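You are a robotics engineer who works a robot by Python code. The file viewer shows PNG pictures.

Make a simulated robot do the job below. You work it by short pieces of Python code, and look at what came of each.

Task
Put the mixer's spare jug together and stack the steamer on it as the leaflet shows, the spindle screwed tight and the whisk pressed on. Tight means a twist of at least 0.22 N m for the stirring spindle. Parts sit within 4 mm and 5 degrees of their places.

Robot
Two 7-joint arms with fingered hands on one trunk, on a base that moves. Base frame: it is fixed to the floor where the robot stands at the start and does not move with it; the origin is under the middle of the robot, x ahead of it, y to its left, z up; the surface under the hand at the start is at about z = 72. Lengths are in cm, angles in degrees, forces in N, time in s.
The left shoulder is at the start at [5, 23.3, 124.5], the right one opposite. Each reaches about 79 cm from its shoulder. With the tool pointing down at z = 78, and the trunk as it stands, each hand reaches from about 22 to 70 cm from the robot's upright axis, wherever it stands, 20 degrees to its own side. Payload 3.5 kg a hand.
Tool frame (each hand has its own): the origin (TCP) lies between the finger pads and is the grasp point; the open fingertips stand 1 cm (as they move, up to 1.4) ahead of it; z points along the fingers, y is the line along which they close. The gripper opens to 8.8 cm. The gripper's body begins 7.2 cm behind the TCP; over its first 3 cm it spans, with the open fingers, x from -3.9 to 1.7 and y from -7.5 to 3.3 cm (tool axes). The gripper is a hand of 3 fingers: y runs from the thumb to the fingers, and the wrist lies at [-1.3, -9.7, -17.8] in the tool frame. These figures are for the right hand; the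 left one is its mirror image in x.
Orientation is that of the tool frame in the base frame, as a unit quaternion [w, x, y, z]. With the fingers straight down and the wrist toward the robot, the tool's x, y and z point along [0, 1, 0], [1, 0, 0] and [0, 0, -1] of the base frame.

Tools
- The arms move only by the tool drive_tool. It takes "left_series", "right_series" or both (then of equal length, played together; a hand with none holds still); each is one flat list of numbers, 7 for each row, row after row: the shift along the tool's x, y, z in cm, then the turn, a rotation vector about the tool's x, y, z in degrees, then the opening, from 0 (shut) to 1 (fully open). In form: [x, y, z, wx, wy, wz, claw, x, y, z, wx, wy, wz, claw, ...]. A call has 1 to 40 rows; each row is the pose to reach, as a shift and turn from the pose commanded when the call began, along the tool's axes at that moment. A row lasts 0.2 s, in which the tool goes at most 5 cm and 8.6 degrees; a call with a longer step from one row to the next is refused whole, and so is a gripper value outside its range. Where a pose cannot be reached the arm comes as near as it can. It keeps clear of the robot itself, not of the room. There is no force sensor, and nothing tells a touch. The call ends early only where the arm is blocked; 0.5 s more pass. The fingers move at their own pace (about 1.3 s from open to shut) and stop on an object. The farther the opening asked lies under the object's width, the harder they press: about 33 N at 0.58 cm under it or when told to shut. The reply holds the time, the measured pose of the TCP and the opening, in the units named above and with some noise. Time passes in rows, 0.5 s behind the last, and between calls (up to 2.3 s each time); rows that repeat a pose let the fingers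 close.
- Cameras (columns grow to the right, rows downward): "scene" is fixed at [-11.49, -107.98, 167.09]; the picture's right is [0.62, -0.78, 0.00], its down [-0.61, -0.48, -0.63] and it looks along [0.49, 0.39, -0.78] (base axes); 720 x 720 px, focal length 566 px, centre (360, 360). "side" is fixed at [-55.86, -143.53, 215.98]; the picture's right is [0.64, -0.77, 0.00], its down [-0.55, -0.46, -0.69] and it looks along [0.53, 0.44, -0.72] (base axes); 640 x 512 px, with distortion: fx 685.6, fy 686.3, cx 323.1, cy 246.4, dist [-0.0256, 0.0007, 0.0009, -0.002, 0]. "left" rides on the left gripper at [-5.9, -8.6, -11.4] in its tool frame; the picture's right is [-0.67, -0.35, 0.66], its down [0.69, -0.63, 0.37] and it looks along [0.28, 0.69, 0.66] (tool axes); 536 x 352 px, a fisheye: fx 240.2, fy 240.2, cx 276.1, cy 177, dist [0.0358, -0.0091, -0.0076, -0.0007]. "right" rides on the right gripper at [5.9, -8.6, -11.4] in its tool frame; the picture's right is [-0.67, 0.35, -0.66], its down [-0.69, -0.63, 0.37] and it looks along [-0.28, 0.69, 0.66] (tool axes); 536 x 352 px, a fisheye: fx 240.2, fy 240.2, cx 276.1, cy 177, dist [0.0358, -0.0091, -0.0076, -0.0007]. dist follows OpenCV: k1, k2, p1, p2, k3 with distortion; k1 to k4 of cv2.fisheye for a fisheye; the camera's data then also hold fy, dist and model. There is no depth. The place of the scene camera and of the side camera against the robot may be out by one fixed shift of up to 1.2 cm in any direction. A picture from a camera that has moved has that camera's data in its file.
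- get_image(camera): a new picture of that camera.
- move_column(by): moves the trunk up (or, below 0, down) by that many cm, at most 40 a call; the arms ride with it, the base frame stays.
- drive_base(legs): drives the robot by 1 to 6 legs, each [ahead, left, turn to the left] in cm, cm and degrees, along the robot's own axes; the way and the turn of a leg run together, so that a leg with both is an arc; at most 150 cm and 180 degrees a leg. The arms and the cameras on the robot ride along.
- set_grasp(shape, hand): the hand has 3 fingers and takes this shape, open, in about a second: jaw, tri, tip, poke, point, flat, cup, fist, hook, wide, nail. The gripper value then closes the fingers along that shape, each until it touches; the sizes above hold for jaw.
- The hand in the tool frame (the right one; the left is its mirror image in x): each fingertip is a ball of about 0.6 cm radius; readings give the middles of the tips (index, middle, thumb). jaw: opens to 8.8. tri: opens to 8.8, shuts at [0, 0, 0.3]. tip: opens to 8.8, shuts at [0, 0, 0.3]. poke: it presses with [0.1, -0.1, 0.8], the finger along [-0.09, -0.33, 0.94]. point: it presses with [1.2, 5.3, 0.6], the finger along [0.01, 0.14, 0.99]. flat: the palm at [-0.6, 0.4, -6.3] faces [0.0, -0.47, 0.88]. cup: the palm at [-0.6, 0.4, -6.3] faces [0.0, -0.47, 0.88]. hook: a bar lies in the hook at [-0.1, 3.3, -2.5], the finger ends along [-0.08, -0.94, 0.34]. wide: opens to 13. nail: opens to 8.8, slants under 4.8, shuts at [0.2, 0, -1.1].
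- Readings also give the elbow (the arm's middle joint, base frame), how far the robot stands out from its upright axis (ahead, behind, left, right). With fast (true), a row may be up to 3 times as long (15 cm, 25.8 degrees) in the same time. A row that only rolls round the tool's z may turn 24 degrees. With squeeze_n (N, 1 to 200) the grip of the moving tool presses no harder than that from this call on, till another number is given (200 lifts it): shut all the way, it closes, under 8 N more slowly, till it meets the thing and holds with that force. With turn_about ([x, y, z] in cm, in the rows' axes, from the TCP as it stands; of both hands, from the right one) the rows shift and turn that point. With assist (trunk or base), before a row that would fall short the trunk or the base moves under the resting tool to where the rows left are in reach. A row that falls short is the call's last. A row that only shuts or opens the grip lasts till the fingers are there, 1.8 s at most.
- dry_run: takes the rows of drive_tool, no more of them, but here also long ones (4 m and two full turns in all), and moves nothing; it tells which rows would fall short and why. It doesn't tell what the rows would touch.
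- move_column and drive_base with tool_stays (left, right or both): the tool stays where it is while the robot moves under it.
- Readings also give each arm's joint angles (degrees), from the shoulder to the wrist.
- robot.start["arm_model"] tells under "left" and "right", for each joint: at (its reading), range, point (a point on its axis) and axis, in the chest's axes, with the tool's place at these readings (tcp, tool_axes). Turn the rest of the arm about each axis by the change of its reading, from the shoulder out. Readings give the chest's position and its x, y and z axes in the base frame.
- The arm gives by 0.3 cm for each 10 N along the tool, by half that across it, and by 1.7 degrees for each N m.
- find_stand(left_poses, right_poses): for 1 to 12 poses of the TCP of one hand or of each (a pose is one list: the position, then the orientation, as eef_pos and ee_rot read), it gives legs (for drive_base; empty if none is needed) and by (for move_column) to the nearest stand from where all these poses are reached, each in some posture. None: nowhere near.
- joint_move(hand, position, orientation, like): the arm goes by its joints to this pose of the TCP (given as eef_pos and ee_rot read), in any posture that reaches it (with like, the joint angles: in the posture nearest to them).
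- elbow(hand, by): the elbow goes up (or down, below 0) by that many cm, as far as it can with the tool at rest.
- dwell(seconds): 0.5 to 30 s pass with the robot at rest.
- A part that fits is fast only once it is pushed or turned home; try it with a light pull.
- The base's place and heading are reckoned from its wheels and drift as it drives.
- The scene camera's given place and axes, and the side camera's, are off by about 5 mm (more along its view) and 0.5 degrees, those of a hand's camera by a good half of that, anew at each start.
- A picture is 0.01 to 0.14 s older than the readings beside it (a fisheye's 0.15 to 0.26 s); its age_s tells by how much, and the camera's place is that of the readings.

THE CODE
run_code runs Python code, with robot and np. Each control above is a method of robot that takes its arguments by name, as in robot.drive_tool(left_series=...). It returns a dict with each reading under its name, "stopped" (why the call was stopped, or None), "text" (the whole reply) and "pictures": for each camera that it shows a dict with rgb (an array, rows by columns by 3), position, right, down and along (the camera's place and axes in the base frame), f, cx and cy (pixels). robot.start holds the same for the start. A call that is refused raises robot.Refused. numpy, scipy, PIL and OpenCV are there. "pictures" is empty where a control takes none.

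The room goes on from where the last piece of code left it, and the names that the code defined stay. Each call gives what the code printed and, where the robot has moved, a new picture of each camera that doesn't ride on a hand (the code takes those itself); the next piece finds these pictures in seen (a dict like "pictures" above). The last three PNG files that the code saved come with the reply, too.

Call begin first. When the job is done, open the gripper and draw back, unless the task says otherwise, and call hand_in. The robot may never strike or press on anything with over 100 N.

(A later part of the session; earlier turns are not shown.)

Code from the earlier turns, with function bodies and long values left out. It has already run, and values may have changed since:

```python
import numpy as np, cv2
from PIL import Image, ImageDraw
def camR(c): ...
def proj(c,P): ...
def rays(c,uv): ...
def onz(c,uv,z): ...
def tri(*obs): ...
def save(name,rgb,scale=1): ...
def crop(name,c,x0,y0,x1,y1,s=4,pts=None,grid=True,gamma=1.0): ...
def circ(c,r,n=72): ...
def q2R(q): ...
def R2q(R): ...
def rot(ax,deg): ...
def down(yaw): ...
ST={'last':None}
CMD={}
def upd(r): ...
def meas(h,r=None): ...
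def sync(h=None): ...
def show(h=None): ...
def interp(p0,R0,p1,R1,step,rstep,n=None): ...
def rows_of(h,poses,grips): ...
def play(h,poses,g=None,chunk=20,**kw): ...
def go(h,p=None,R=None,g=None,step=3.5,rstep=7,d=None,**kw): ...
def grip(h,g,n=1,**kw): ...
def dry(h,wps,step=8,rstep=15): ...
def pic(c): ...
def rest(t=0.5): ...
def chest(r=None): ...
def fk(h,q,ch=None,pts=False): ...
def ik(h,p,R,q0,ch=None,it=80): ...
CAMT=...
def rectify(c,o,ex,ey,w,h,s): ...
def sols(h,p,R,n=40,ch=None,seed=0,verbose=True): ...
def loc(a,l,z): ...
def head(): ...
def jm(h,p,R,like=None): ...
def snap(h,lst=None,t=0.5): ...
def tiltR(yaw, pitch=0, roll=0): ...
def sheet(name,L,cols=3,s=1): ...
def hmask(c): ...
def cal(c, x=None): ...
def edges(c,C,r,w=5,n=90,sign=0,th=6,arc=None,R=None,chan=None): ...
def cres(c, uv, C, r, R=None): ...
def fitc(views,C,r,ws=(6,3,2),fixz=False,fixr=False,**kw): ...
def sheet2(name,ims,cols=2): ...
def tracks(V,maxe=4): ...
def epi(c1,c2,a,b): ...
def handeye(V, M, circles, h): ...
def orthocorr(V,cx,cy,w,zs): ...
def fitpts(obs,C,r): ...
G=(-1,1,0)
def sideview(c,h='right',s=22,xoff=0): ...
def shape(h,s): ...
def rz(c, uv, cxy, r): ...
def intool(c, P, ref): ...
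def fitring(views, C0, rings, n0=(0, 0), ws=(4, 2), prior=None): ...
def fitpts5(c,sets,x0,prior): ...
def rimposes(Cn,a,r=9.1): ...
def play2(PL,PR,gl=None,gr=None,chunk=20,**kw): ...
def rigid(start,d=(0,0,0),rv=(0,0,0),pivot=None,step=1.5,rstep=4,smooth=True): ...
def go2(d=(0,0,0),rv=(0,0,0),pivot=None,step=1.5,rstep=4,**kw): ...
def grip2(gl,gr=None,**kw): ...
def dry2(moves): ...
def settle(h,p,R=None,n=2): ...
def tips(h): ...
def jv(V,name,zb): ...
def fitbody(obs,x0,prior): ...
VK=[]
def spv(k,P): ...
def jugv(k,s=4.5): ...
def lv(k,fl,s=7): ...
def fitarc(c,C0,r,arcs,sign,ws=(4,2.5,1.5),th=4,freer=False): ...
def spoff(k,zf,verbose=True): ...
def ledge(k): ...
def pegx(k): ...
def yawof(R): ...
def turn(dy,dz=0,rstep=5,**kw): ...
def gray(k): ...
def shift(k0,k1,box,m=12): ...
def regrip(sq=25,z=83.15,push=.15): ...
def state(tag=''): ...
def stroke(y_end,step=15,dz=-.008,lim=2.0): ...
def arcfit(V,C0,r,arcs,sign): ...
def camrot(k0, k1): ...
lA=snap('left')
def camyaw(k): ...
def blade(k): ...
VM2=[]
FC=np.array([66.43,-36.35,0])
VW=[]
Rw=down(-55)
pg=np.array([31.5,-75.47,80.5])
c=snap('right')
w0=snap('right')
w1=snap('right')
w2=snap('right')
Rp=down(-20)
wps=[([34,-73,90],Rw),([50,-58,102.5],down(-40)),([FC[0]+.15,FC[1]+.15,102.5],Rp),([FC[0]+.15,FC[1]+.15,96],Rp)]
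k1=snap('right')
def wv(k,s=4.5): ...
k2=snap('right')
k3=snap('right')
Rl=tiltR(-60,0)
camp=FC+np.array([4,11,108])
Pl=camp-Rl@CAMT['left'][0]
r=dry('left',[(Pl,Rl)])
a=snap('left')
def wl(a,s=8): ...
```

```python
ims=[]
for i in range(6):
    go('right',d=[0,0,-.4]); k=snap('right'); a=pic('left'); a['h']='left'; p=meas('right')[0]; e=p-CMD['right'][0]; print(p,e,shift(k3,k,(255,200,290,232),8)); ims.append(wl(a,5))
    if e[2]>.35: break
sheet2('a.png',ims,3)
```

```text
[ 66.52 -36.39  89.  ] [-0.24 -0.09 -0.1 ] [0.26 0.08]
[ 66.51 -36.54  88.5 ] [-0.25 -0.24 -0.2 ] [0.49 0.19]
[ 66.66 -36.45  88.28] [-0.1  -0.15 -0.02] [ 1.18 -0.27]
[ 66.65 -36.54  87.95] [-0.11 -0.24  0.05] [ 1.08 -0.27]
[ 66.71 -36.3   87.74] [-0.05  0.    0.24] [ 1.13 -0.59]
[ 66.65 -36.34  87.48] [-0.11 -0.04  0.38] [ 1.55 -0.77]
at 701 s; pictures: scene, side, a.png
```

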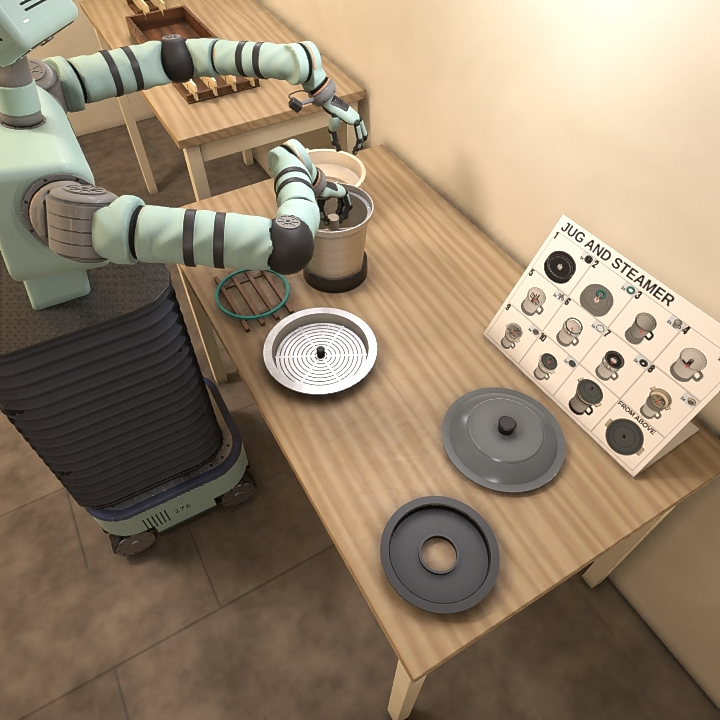

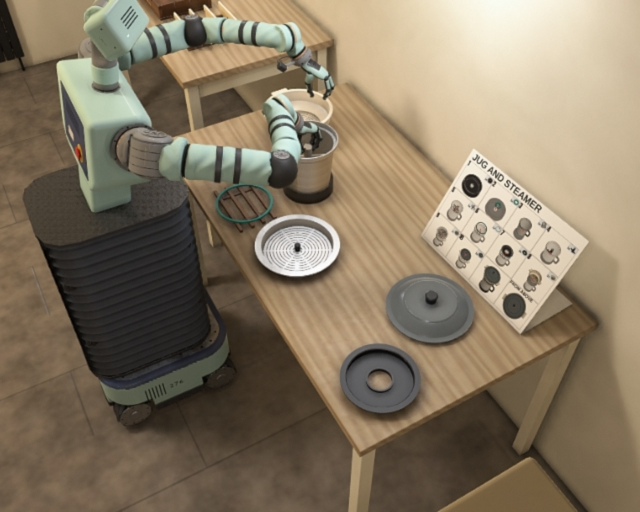

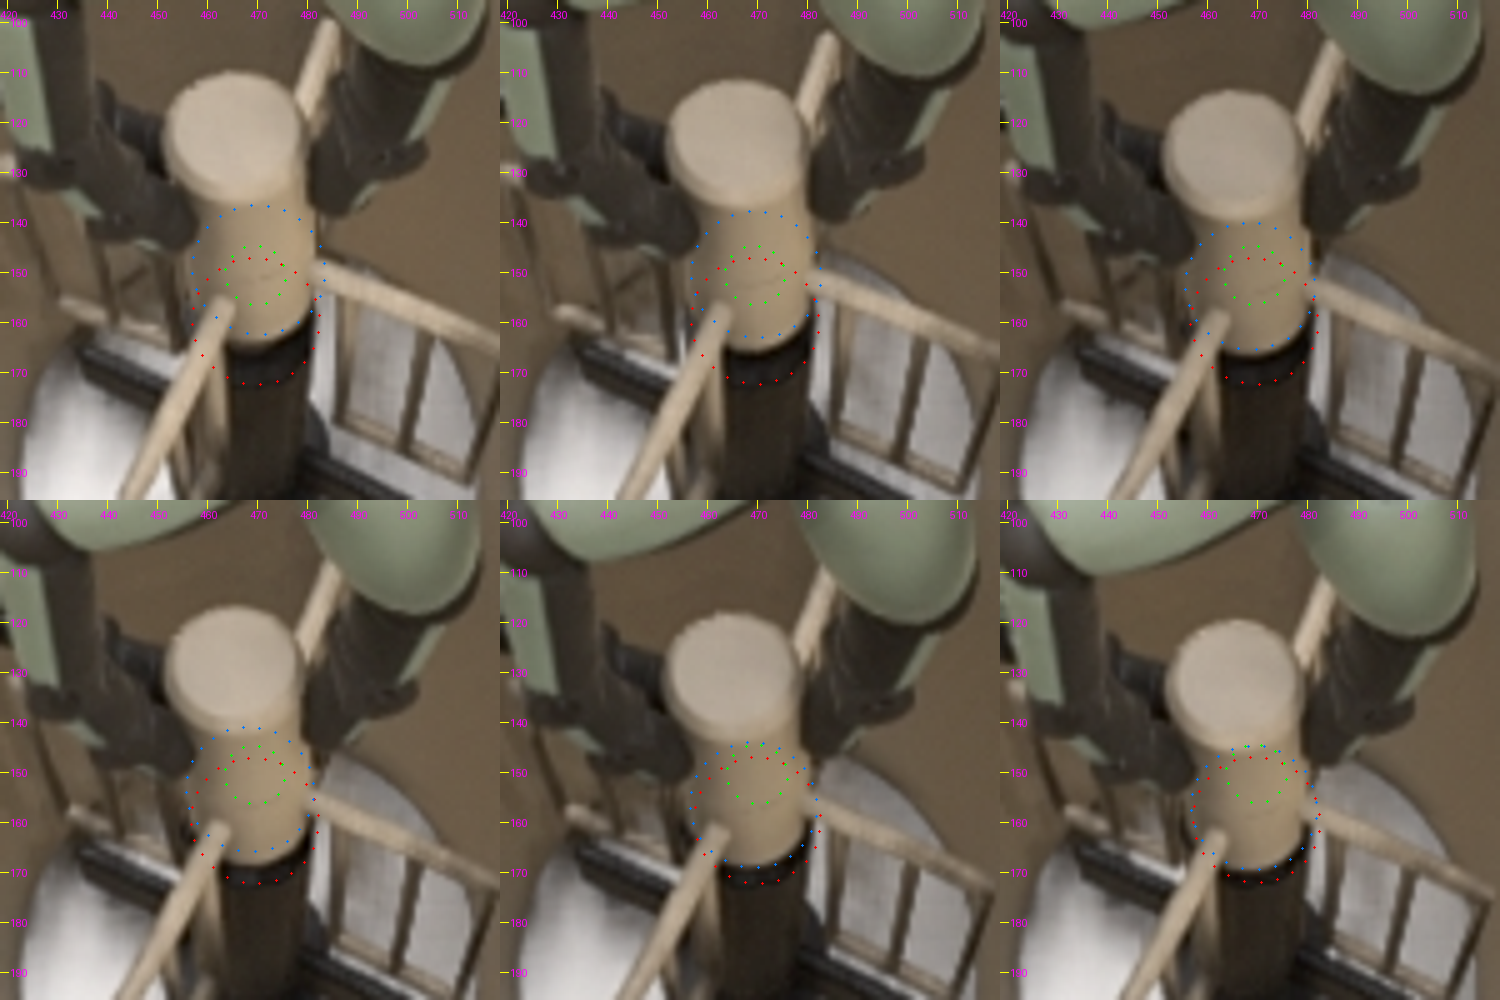

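```python
grip('right',0,squeeze_n=26); ims=[]; a_ref=snap('left')
for i in range(5):
    go('right',d=[0,0,-.3]); k=snap('right'); a=pic('left'); a['h']='left'; p=meas('right')[0]; e=p-CMD['right'][0]
    print(p,e,'N',round((e[2]+.15)/.03),'slip',shift(k3,k,(255,200,290,232),8),'whisk',shift(a_ref,a,(450,116,480,140),10)-shift(a_ref,a,(420,60,440,80),6)*0,np.array(ST['last']['right_fingertips']).ravel()); ims.append(wl(a,5))
    if e[2]>.95: break
sheet2('a.png',ims,3)
```

```text
[ 66.65 -36.23  86.96] [-0.11  0.07  0.16] N 10 slip [ 1.88 -0.49] whisk [0.26 1.29] [ 0.81  1.13  0.34 -0.5   1.39  0.35 -0.01 -1.71  0.26]
[ 66.57 -36.2   86.92] [-0.19  0.1   0.42] N 19 slip [ 1.55 -1.3 ] whisk [0.52 1.98] [ 0.85  1.18  0.26 -0.5   1.39  0.35  0.09 -1.71  0.2 ]
[ 66.66 -36.18  86.94] [-0.1   0.12  0.74] N 30 slip [ 3.18 -1.31] whisk [0.32 2.21] [ 0.83  1.09  0.29 -0.8   1.46  0.28 -0.02 -1.6   0.21]
[ 66.67 -36.16  86.9 ] [-0.09  0.14  1.  ] N 38 slip [ 3.81 -1.29] whisk [0.17 2.3 ] [ 0.79  1.04  0.2  -0.86  1.4   0.31 -0.02 -1.6   0.21]
at 706 s; pictures: scene, side, a.png
```

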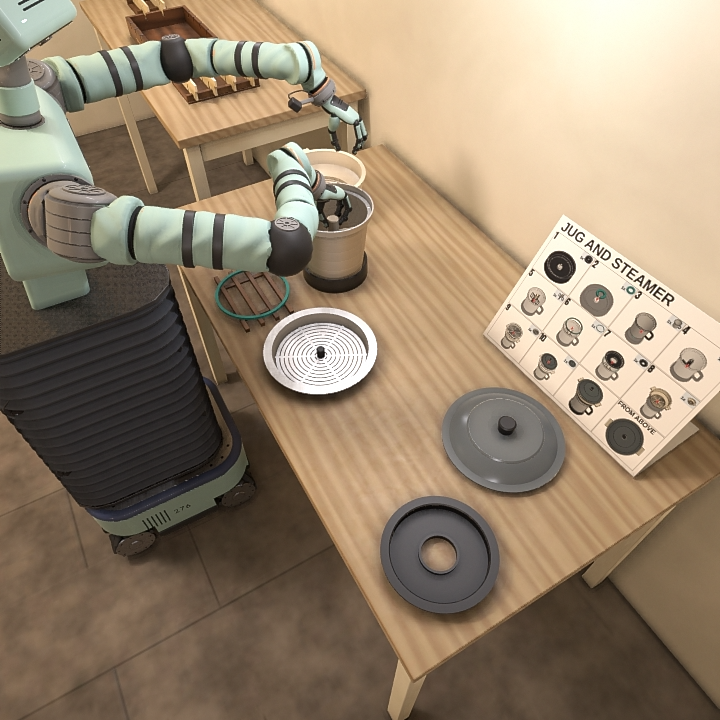

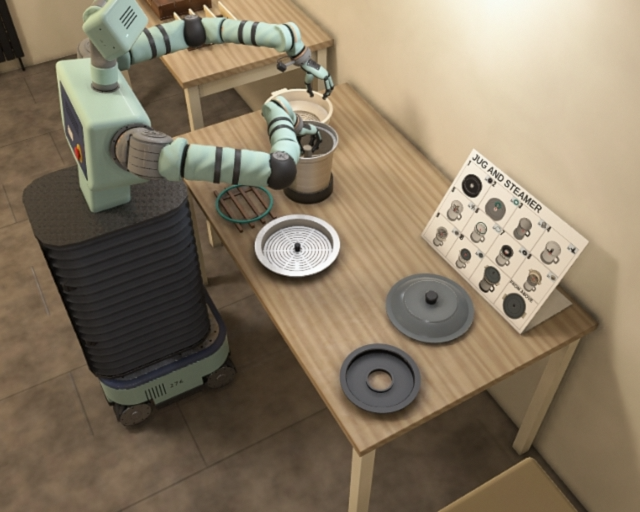

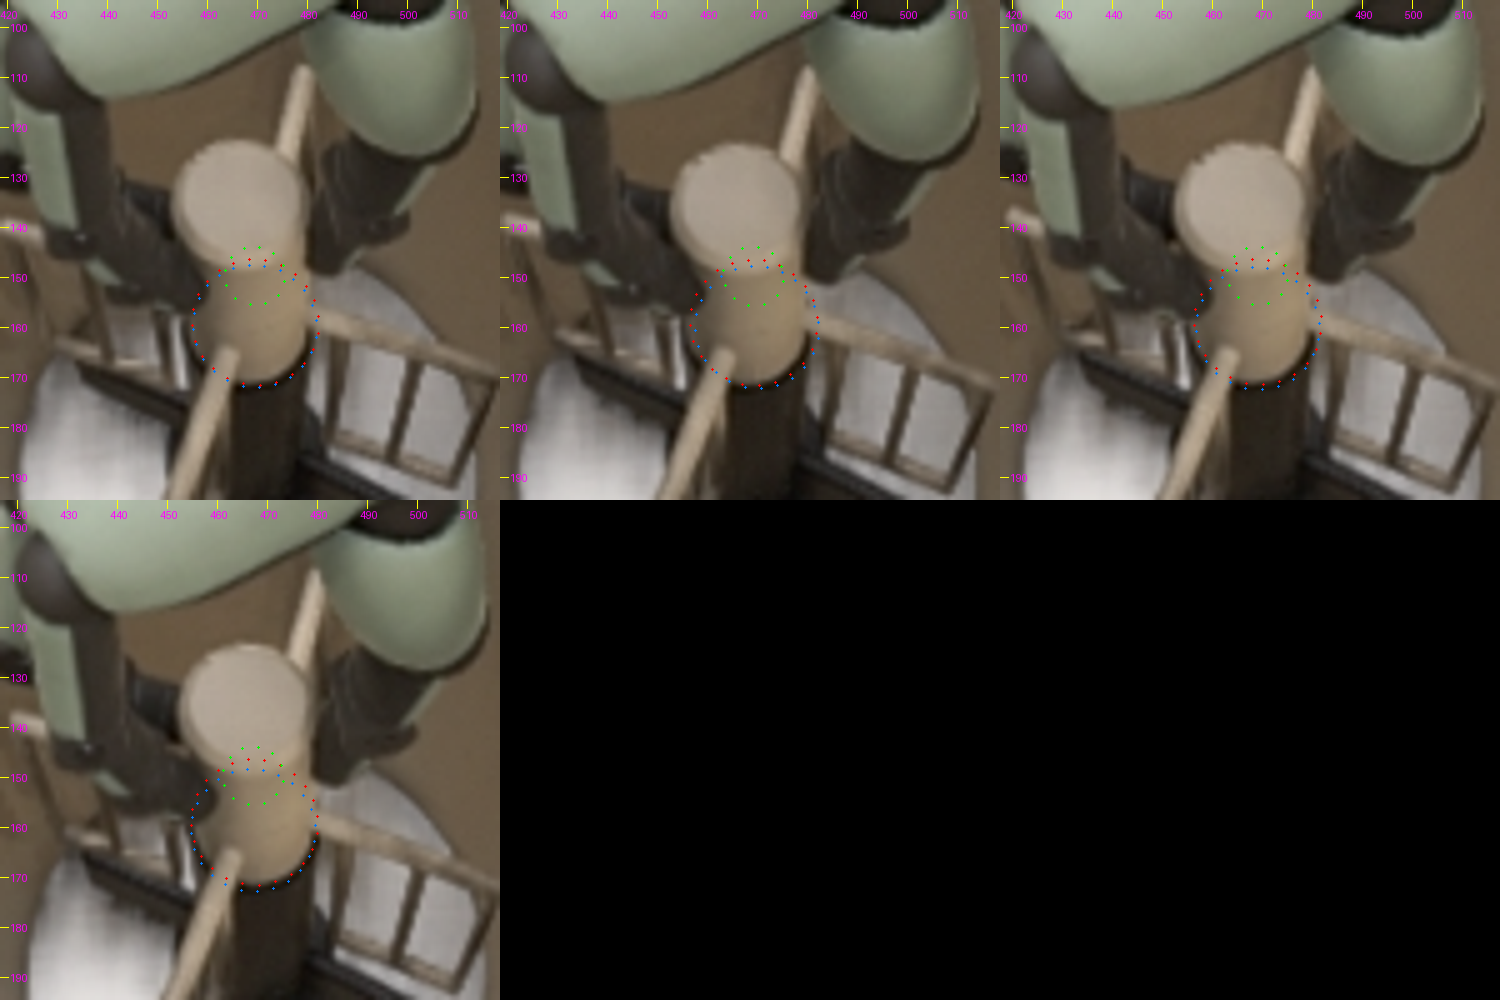

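```python
import inspect
for dz in [0.6,0.5,0.15,0.15]:
    go('right',d=(0,0,dz)); rest(); p,R=meas('right'); print(CMD['right'][0][2].round(2),p,(p-CMD['right'][0]).round(2),ST['last']['right_finger_gap'])
a=snap('right'); b=snap('left'); save('a.png',np.vstack([a['rgb'],b['rgb']]),1.6)
```

```text
86.5 [ 66.68 -36.18  86.96] [-0.08  0.12  0.46] 1.67
87.0 [ 66.59 -36.21  87.08] [-0.17  0.09  0.08] 1.67
87.15 [ 66.56 -36.23  87.11] [-0.2   0.07 -0.04] 1.66
87.3 [ 66.65 -36.14  86.97] [-0.11  0.16 -0.33] 1.66
at 711 s; pictures: scene, side, a.png
```

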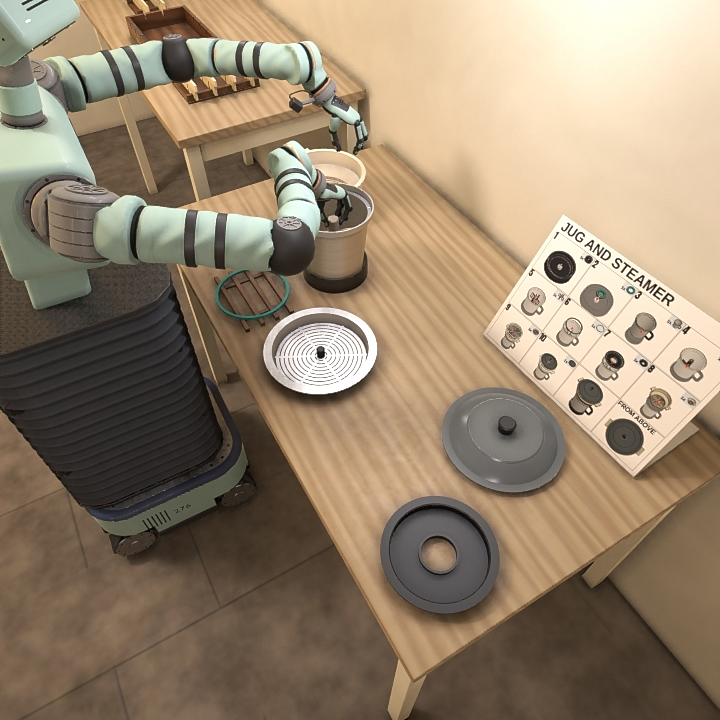

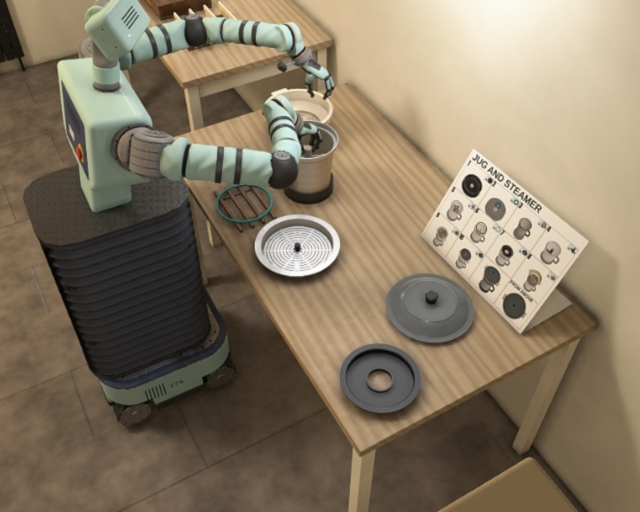

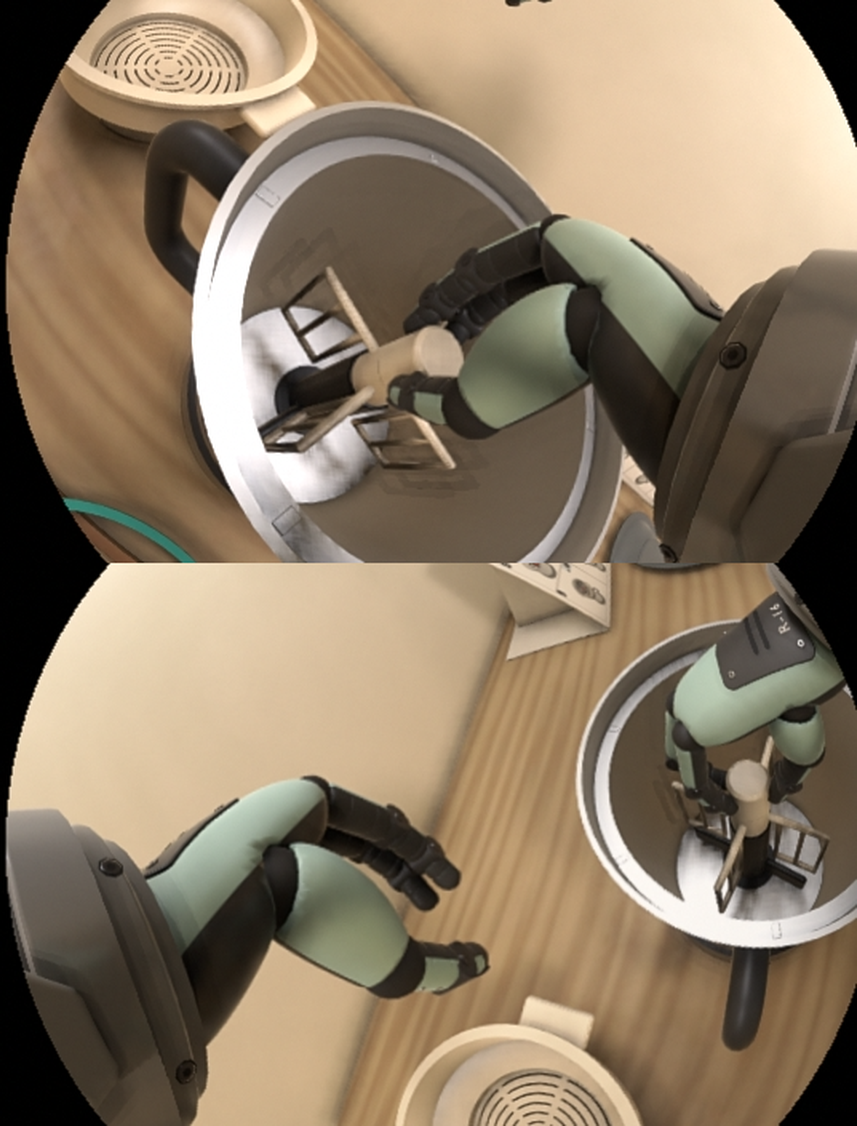

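```python
go('right',d=(0,0,-0.25)); grip('right',.55); rest(); show('right')
V=[]
go('right',d=(0,0,5),step=1.5); snap('right',V)
go('right',d=(0,0,7),step=2.5); snap('right',V)
go('right',d=(3,-2,2)); snap('right',V)
snap('left',V)
x=fitc(V,(66.45,-36.3,91.4),9.2,sign=0)
FC=x[:2].copy()
ims=[np.array(crop(None,cal(c),0,0,536,352,1.5,pts=[circ(x[:3],x[3]),circ((*FC,87.45),1.2,24)],grid=False)) for c in V]
save('a.png',np.vstack([np.hstack(ims[:2]),np.hstack(ims[2:])]))
```

```text
right p [ 66.51 -36.43  86.79] err [-0.25 -0.13 -0.26] rerr [-0.07  0.09 -0.2 ] gap 4.73 q [78.0, 47.7, -71.3, 102.5, 68.8, -86.9, 100.6] elb [35.46, -53.41, 108.16]
circle [ 66.28 -36.25  91.11   9.14] n [54, 71, 59, 58] med 0.58
at 718 s; pictures: scene, side, a.png
```

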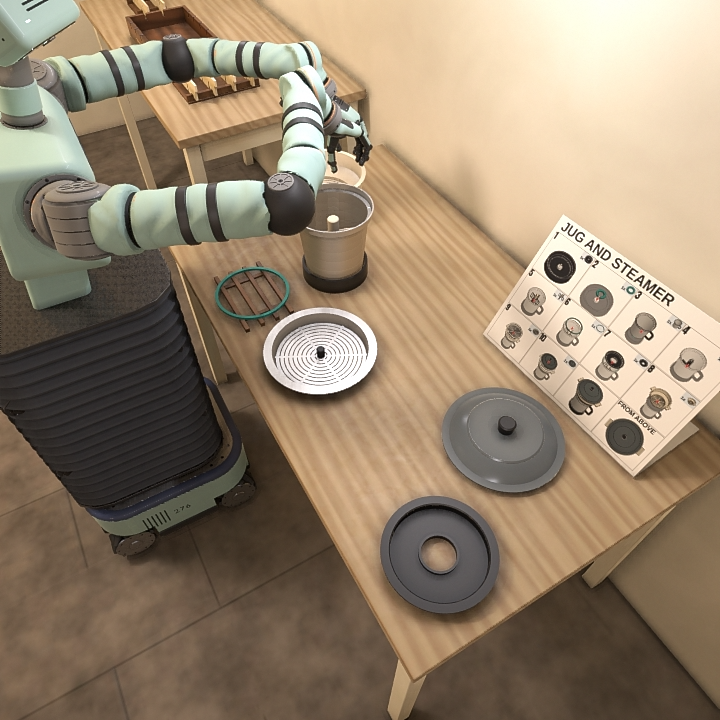

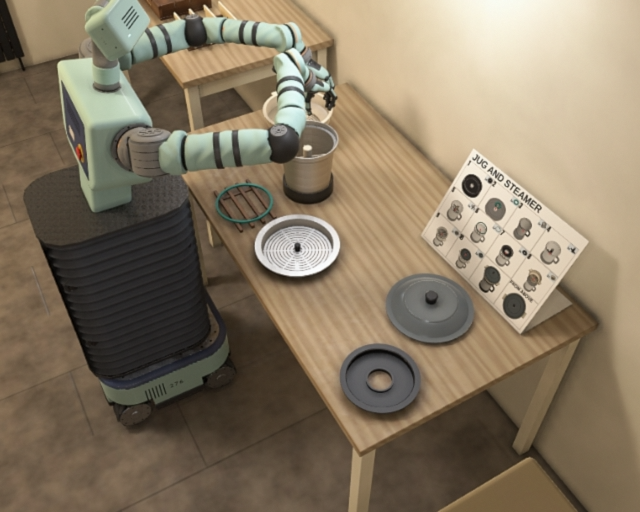

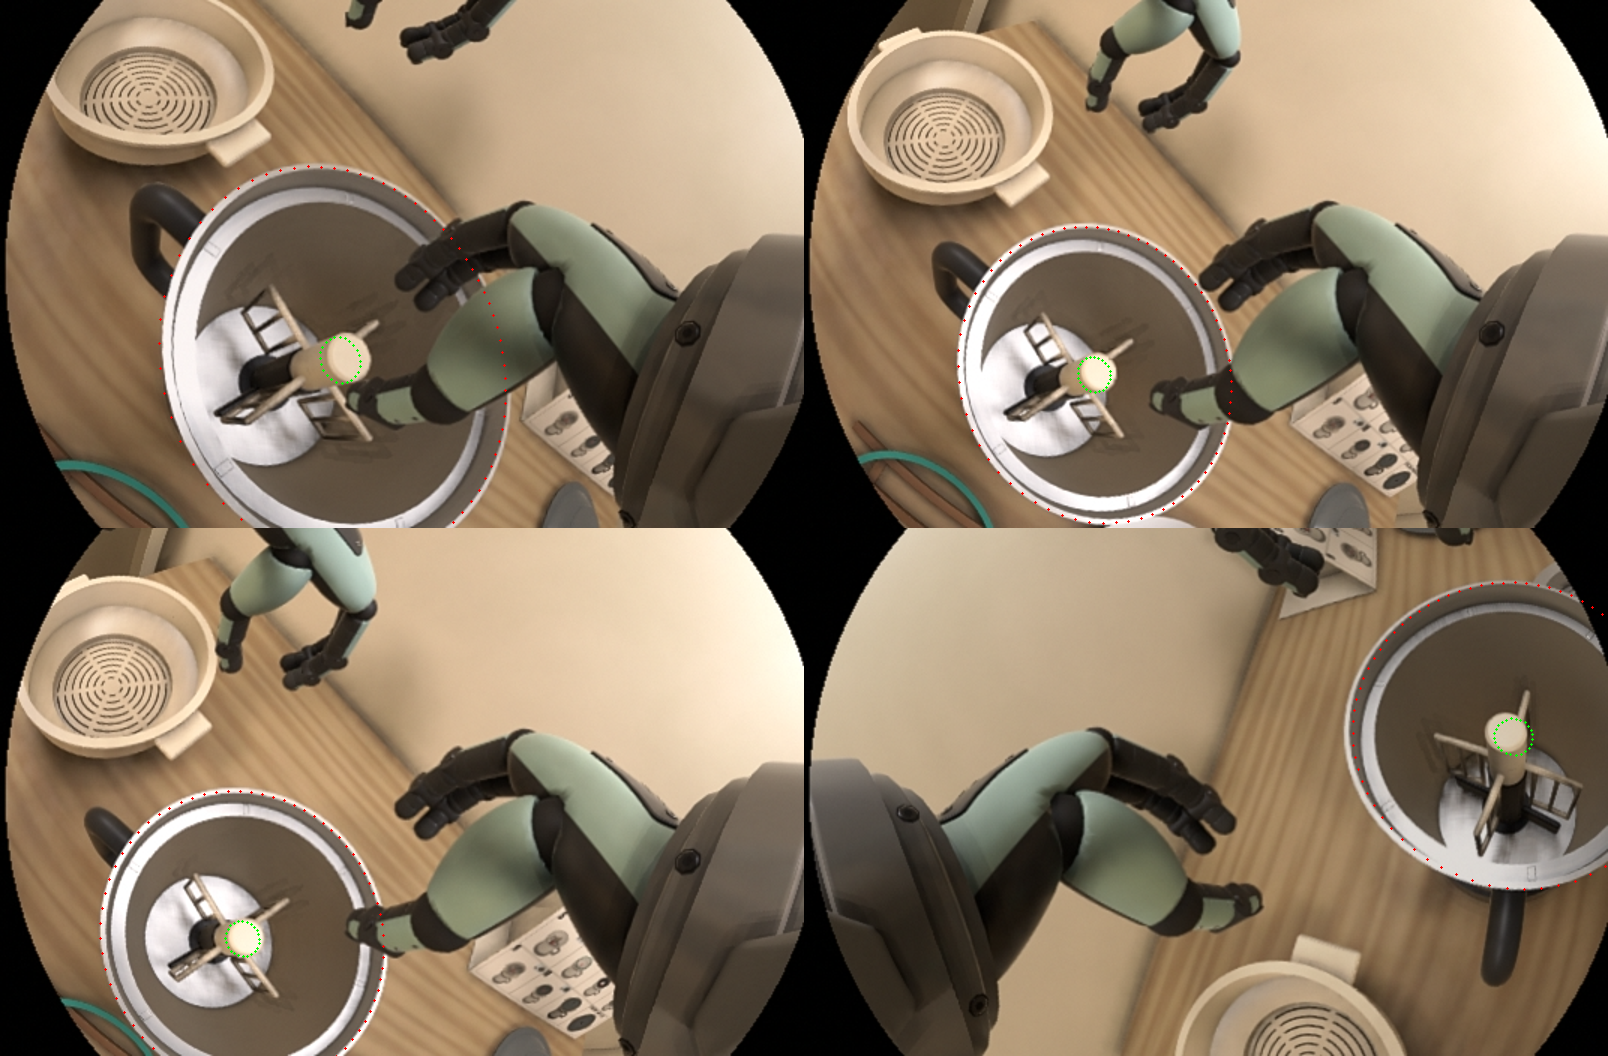

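```python
x=fitc(V[:3],(66.45,-36.3,91.4),9.2,sign=-1,ws=(3,2)); 
xc=fitc(V,(66.45,-36.3,87.5),1.1,sign=-1,ws=(5,3,2),n=40)
go('left',d=(0,4,6))
V2=[]
go('right',(57,-31,100),down(-22)); 
go('right',(55,-30,92),down(-22)) if False else None
snap('right',V2)
go('right',(52,-26,92)); snap('right',V2)
go('right',(52,-28,84)); snap('right',V2)
xs=fitc(V2,(47.55,-26.8,73.7),8.66,sign=-1,chan=G); xi=fitc(V2,(47.55,-26.8,73.7),7.9,sign=1,chan=G)
ims=[np.array(crop(None,cal(c),0,0,536,352,1.5,pts=[circ(xs[:3],xs[3]),circ(xi[:3],xi[3])],grid=False)) for c in V2+V2[:1]]
save('a.png',np.vstack([np.hstack(ims[:2]),np.hstack(ims[2:])])); show()
```

```text
circle [ 66.35 -36.33  91.34   9.25] n [55, 69, 58] med 0.24
circle [ 66.44 -36.37  87.94   1.26] n [36, 40, 40, 36] med 0.47
circle [ 47.52 -26.74  74.16   8.57] n [60, 60, 56] med 0.26
circle [ 47.5  -26.74  73.91   7.94] n [66, 64, 57] med 0.24
left p [ 79.84 -26.09 102.41] err [ 0.   -0.24 -0.19] rerr [ 0.06 -0.22 -0.2 ] gap 2.59 q [95.2, 40.6, -62.5, 70.6, 101.7, -75.6, 34.7] elb [64.75, 8.99, 115.59]
right p [ 51.56 -28.03  83.81] err [-0.44 -0.03 -0.19] rerr [-0.32  0.06 -0.17] gap 4.76 q [81.3, 46.7, -89.2, 134.0, 68.8, -110.5, 145.4] elb [36.42, -52.71, 108.85]
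at 725 s; pictures: scene, side, a.png
```

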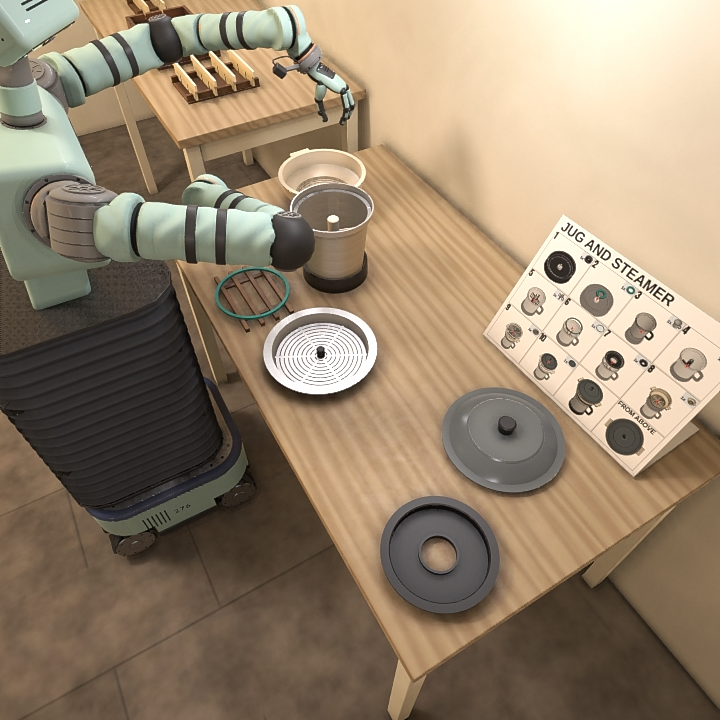

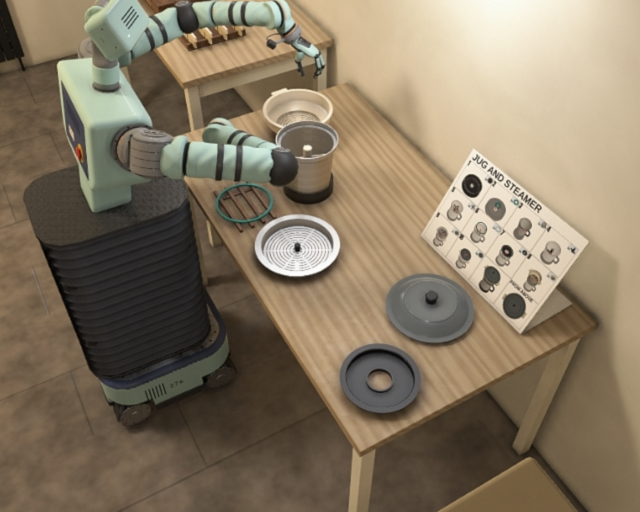

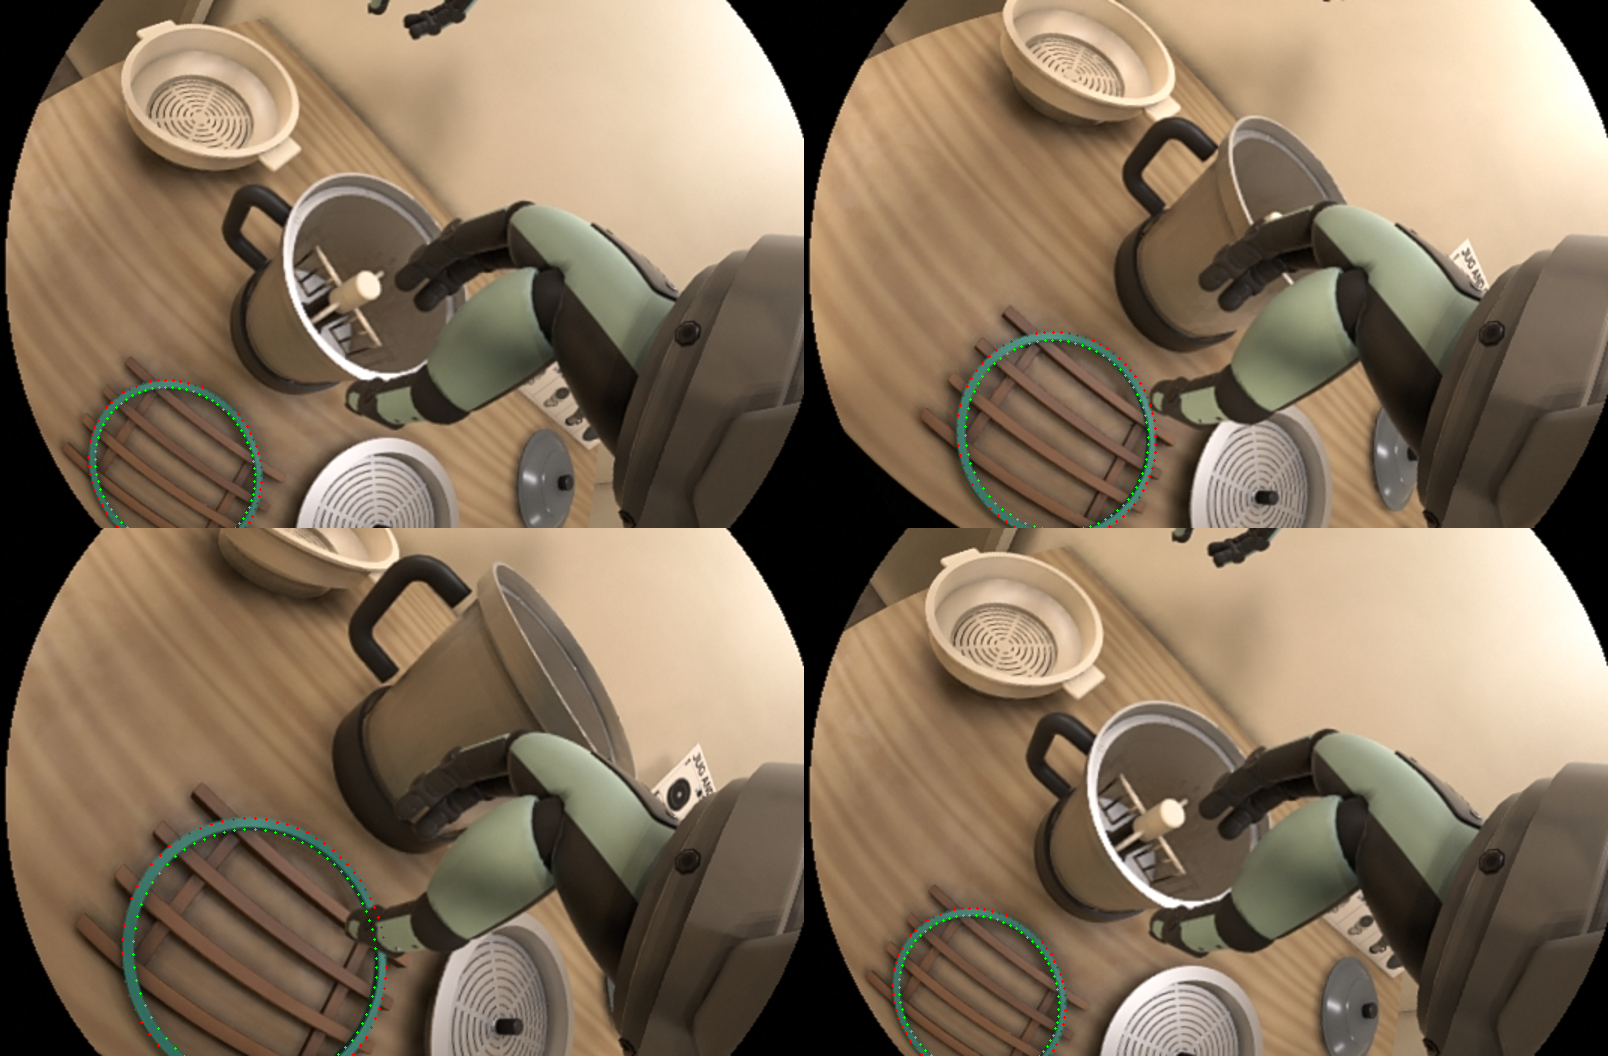

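```python
e1=np.array([np.cos(np.radians(-22)),np.sin(np.radians(-22)),0]); e2=np.array([-e1[1],e1[0],0])
SC=np.array([47.5,-26.75,73.3])
ims=[rectify(cal(c),SC+13*e1+13*e2,-e2,-e1,26,26,24) for c in V2[1:]]
save('a.png',np.hstack(ims))
cs=[]
for c in V:
    u,v=proj(cal(c),(66.4,-36.35,87.6))[0]; u=int(u);v=int(v)
    cs.append(np.array(crop(None,cal(c),u-35,v-35,u+35,v+35,6,pts=[circ((66.4,-36.35,87.45),1.2,24),circ(xc[:3],xc[3],24)])))
save('b.png',np.hstack(cs))
```

```text
at 725 s; pictures: a.png, b.png
```

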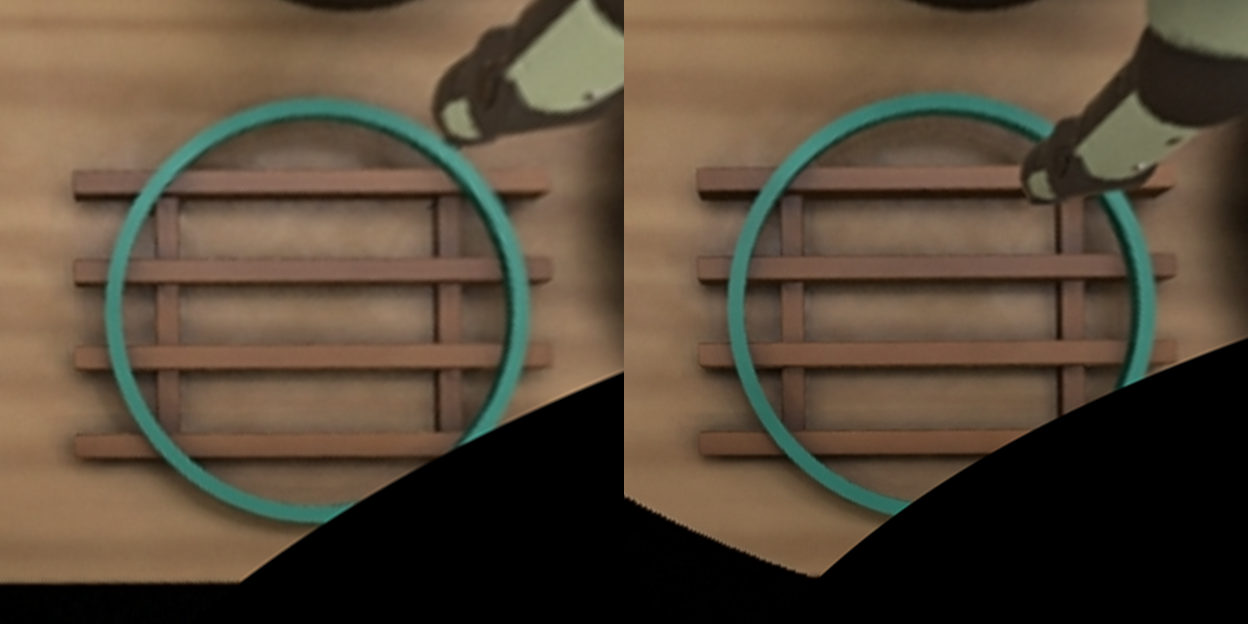

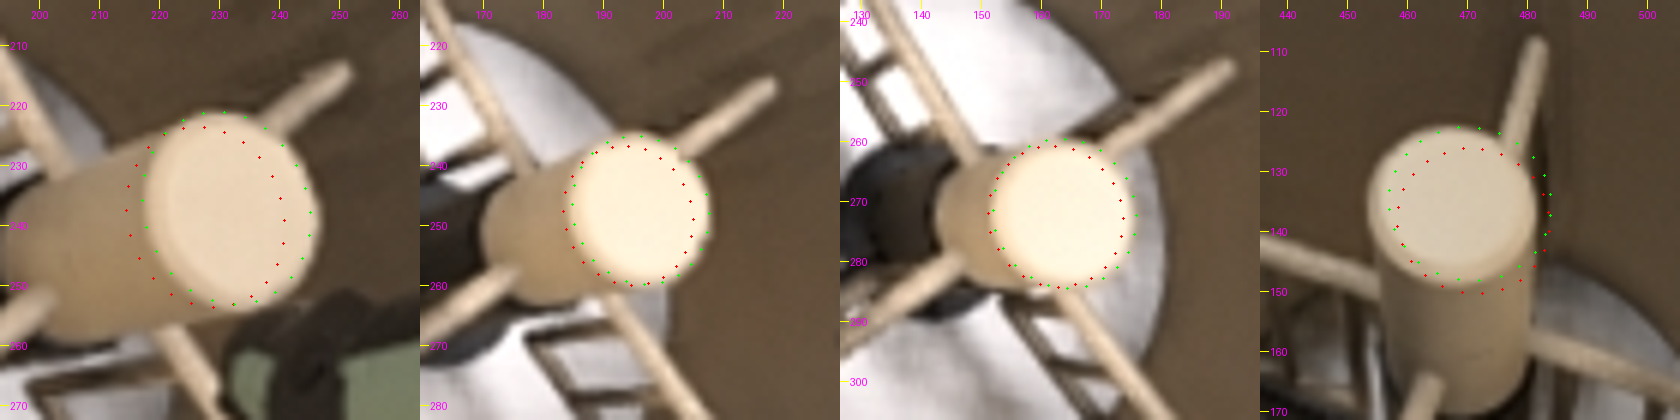

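```python
gl=dict(globals())
def isv(c): return isinstance(c,dict) and 'rgb' in c
for k,v in gl.items():
    if isv(v): print(k,'pic',v.get('h'),np.round(v.get('tp',v['position']),1))
    elif isinstance(v,list) and v and isv(v[0]): print(k,'list',[(c.get('h','')[:1],np.round(c.get('tp',c['position']),1).tolist()) for c in v])
    elif isinstance(v,np.ndarray) and v.size<9: print(k,v.round(2))
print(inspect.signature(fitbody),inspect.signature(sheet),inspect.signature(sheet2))
```

```text
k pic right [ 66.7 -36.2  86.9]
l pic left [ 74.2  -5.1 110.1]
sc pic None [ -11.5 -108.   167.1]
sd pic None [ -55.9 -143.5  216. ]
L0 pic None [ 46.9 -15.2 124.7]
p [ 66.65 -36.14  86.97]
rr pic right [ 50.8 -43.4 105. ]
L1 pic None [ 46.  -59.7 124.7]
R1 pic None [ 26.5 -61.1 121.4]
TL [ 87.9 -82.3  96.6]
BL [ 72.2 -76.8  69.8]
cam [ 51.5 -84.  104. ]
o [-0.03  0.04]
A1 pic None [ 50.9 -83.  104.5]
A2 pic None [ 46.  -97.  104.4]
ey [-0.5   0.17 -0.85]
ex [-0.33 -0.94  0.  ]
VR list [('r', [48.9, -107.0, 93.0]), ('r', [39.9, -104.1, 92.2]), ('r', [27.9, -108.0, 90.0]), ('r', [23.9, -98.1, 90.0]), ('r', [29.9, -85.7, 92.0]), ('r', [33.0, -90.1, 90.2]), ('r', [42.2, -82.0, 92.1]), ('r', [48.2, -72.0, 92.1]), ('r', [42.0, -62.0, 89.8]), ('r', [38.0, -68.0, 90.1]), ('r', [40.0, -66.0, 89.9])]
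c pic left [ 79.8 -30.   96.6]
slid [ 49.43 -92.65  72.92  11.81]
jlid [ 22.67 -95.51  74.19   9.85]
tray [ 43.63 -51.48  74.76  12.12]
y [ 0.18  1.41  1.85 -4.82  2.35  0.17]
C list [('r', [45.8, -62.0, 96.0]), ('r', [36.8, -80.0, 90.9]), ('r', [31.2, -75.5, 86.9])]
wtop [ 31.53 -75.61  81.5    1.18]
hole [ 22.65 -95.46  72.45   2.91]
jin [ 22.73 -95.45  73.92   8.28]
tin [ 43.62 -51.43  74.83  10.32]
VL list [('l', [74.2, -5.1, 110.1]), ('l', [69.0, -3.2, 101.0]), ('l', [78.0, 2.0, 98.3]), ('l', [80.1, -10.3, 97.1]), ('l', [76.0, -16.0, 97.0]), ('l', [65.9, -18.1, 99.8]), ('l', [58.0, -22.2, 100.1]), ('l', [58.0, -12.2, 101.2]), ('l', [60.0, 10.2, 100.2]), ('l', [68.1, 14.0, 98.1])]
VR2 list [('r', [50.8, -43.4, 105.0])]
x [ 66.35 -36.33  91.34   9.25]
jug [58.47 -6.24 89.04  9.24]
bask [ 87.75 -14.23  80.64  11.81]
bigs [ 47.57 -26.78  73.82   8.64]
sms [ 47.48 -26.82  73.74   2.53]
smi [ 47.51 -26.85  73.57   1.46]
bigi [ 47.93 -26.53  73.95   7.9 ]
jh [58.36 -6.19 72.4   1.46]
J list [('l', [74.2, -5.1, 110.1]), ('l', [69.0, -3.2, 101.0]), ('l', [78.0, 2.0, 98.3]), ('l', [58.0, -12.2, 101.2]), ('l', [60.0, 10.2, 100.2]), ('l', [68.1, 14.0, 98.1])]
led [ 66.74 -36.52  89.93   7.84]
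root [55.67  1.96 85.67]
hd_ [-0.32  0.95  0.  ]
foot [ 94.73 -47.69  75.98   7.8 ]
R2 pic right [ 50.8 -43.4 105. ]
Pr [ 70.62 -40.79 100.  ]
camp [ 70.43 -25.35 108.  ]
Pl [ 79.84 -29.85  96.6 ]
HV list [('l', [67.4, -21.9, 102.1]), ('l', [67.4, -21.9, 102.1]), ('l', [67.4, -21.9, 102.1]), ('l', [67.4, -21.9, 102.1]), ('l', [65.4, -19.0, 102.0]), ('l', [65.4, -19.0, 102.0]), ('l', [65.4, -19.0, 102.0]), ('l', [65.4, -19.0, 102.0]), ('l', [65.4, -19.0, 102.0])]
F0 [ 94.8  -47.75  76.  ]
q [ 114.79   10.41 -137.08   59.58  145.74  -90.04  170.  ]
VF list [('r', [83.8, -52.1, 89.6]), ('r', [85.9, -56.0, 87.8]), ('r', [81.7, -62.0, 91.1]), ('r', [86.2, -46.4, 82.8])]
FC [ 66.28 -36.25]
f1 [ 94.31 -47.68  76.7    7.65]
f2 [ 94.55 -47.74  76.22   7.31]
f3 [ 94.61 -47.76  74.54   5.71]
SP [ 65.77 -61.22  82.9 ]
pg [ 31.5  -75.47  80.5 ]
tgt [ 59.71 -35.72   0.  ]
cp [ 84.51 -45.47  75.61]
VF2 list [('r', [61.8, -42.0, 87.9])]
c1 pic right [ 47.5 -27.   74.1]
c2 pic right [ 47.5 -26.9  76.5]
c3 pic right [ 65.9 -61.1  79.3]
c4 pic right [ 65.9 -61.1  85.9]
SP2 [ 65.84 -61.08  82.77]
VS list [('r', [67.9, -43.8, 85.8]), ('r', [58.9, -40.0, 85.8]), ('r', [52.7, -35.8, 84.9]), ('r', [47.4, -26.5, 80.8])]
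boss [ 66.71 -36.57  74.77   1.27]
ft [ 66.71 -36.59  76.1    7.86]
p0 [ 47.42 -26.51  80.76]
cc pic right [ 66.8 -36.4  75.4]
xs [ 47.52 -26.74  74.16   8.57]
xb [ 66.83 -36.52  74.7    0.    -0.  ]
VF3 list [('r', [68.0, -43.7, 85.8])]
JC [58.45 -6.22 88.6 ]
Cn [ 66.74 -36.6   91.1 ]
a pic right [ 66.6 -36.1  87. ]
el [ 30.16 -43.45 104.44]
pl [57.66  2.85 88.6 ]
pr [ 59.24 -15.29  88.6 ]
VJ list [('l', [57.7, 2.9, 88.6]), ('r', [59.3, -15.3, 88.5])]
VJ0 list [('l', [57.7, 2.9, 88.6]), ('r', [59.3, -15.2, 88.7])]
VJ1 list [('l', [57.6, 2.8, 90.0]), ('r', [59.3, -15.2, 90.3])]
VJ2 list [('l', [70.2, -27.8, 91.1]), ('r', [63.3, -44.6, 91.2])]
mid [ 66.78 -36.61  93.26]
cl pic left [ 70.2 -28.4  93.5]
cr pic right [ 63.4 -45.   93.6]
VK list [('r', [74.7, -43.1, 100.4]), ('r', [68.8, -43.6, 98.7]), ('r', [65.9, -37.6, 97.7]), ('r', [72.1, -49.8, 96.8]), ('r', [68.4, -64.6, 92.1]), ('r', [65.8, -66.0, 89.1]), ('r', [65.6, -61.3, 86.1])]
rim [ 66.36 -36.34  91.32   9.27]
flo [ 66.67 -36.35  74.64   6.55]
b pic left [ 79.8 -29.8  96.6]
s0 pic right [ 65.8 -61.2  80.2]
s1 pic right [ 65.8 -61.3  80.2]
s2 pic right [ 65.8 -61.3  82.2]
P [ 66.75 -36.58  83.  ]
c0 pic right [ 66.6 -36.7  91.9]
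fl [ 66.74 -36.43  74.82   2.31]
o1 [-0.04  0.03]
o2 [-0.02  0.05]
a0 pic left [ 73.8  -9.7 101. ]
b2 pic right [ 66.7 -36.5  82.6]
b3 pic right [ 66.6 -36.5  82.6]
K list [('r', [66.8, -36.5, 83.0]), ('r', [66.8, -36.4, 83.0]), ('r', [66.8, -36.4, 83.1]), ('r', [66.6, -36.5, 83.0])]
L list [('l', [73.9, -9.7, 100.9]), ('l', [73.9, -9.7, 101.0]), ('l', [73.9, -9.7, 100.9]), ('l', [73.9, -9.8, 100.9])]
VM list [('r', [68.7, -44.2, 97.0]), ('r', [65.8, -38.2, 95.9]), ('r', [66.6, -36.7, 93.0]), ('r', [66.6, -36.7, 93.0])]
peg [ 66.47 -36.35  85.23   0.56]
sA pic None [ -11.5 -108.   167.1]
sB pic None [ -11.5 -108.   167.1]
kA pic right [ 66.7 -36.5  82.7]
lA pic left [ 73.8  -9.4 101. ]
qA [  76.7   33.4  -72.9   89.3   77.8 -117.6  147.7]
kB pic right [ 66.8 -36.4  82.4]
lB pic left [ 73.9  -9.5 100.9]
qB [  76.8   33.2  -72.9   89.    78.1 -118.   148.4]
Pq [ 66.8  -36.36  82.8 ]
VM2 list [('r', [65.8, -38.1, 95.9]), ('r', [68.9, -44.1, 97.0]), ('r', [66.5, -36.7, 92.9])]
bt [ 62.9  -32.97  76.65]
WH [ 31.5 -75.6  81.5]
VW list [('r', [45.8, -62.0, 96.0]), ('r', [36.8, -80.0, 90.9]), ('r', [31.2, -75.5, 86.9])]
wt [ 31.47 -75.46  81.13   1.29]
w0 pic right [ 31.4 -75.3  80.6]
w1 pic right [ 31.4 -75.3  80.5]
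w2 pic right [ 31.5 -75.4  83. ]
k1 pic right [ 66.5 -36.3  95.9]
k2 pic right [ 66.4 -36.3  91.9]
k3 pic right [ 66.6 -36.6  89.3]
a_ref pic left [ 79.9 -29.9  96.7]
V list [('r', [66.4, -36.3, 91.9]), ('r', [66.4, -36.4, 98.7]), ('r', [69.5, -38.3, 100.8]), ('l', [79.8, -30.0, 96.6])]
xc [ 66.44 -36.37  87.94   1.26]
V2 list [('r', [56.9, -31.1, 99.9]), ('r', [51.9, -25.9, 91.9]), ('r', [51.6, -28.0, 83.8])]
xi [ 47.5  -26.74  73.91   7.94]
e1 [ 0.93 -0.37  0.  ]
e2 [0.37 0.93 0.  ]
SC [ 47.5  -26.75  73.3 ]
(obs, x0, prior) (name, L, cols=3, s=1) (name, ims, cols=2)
at 725 s; pictures: none, as the robot has not moved
```

```python
def side(c,C,z0,z1,w=3.5,s=50):
    c=cal(c); d=np.array(c['position'])[:2]-np.array(C[:2]); d/=np.linalg.norm(d); ex=np.array([-d[1],d[0],0]); 
    im=Image.fromarray(rectify(c,np.array([C[0],C[1],z1])-w*ex,ex,(0,0,-1),2*w,z1-z0,s)); dr=ImageDraw.Draw(im)
    for z in range(int(np.ceil(z0)),int(z1)+1): dr.line([(0,(z1-z)*s),(25,(z1-z)*s)],fill=(255,0,0)); dr.text((27,(z1-z)*s-5),str(z),fill=(255,255,0))
    pc=np.array(c['position']); dr.text((100,5),'el %.0f'%np.degrees(np.arctan2(pc[2]-(z0+z1)/2,np.linalg.norm(pc[:2]-np.array(C[:2])))),fill=(255,0,0))
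    return np.array(im)
AX=(66.45,-36.35)
save('a.png',np.hstack([side(c,AX,76,90) for c in [lA,VM2[0],V[0],V[3],V2[0]]]))
save('b.png',np.hstack([side(c,(31.5,-75.55),70,84) for c in VW+[w0]]+[side(VK[4],(65.8,-61.15),70,84)]))
```

```text
at 725 s; pictures: a.png, b.png
```

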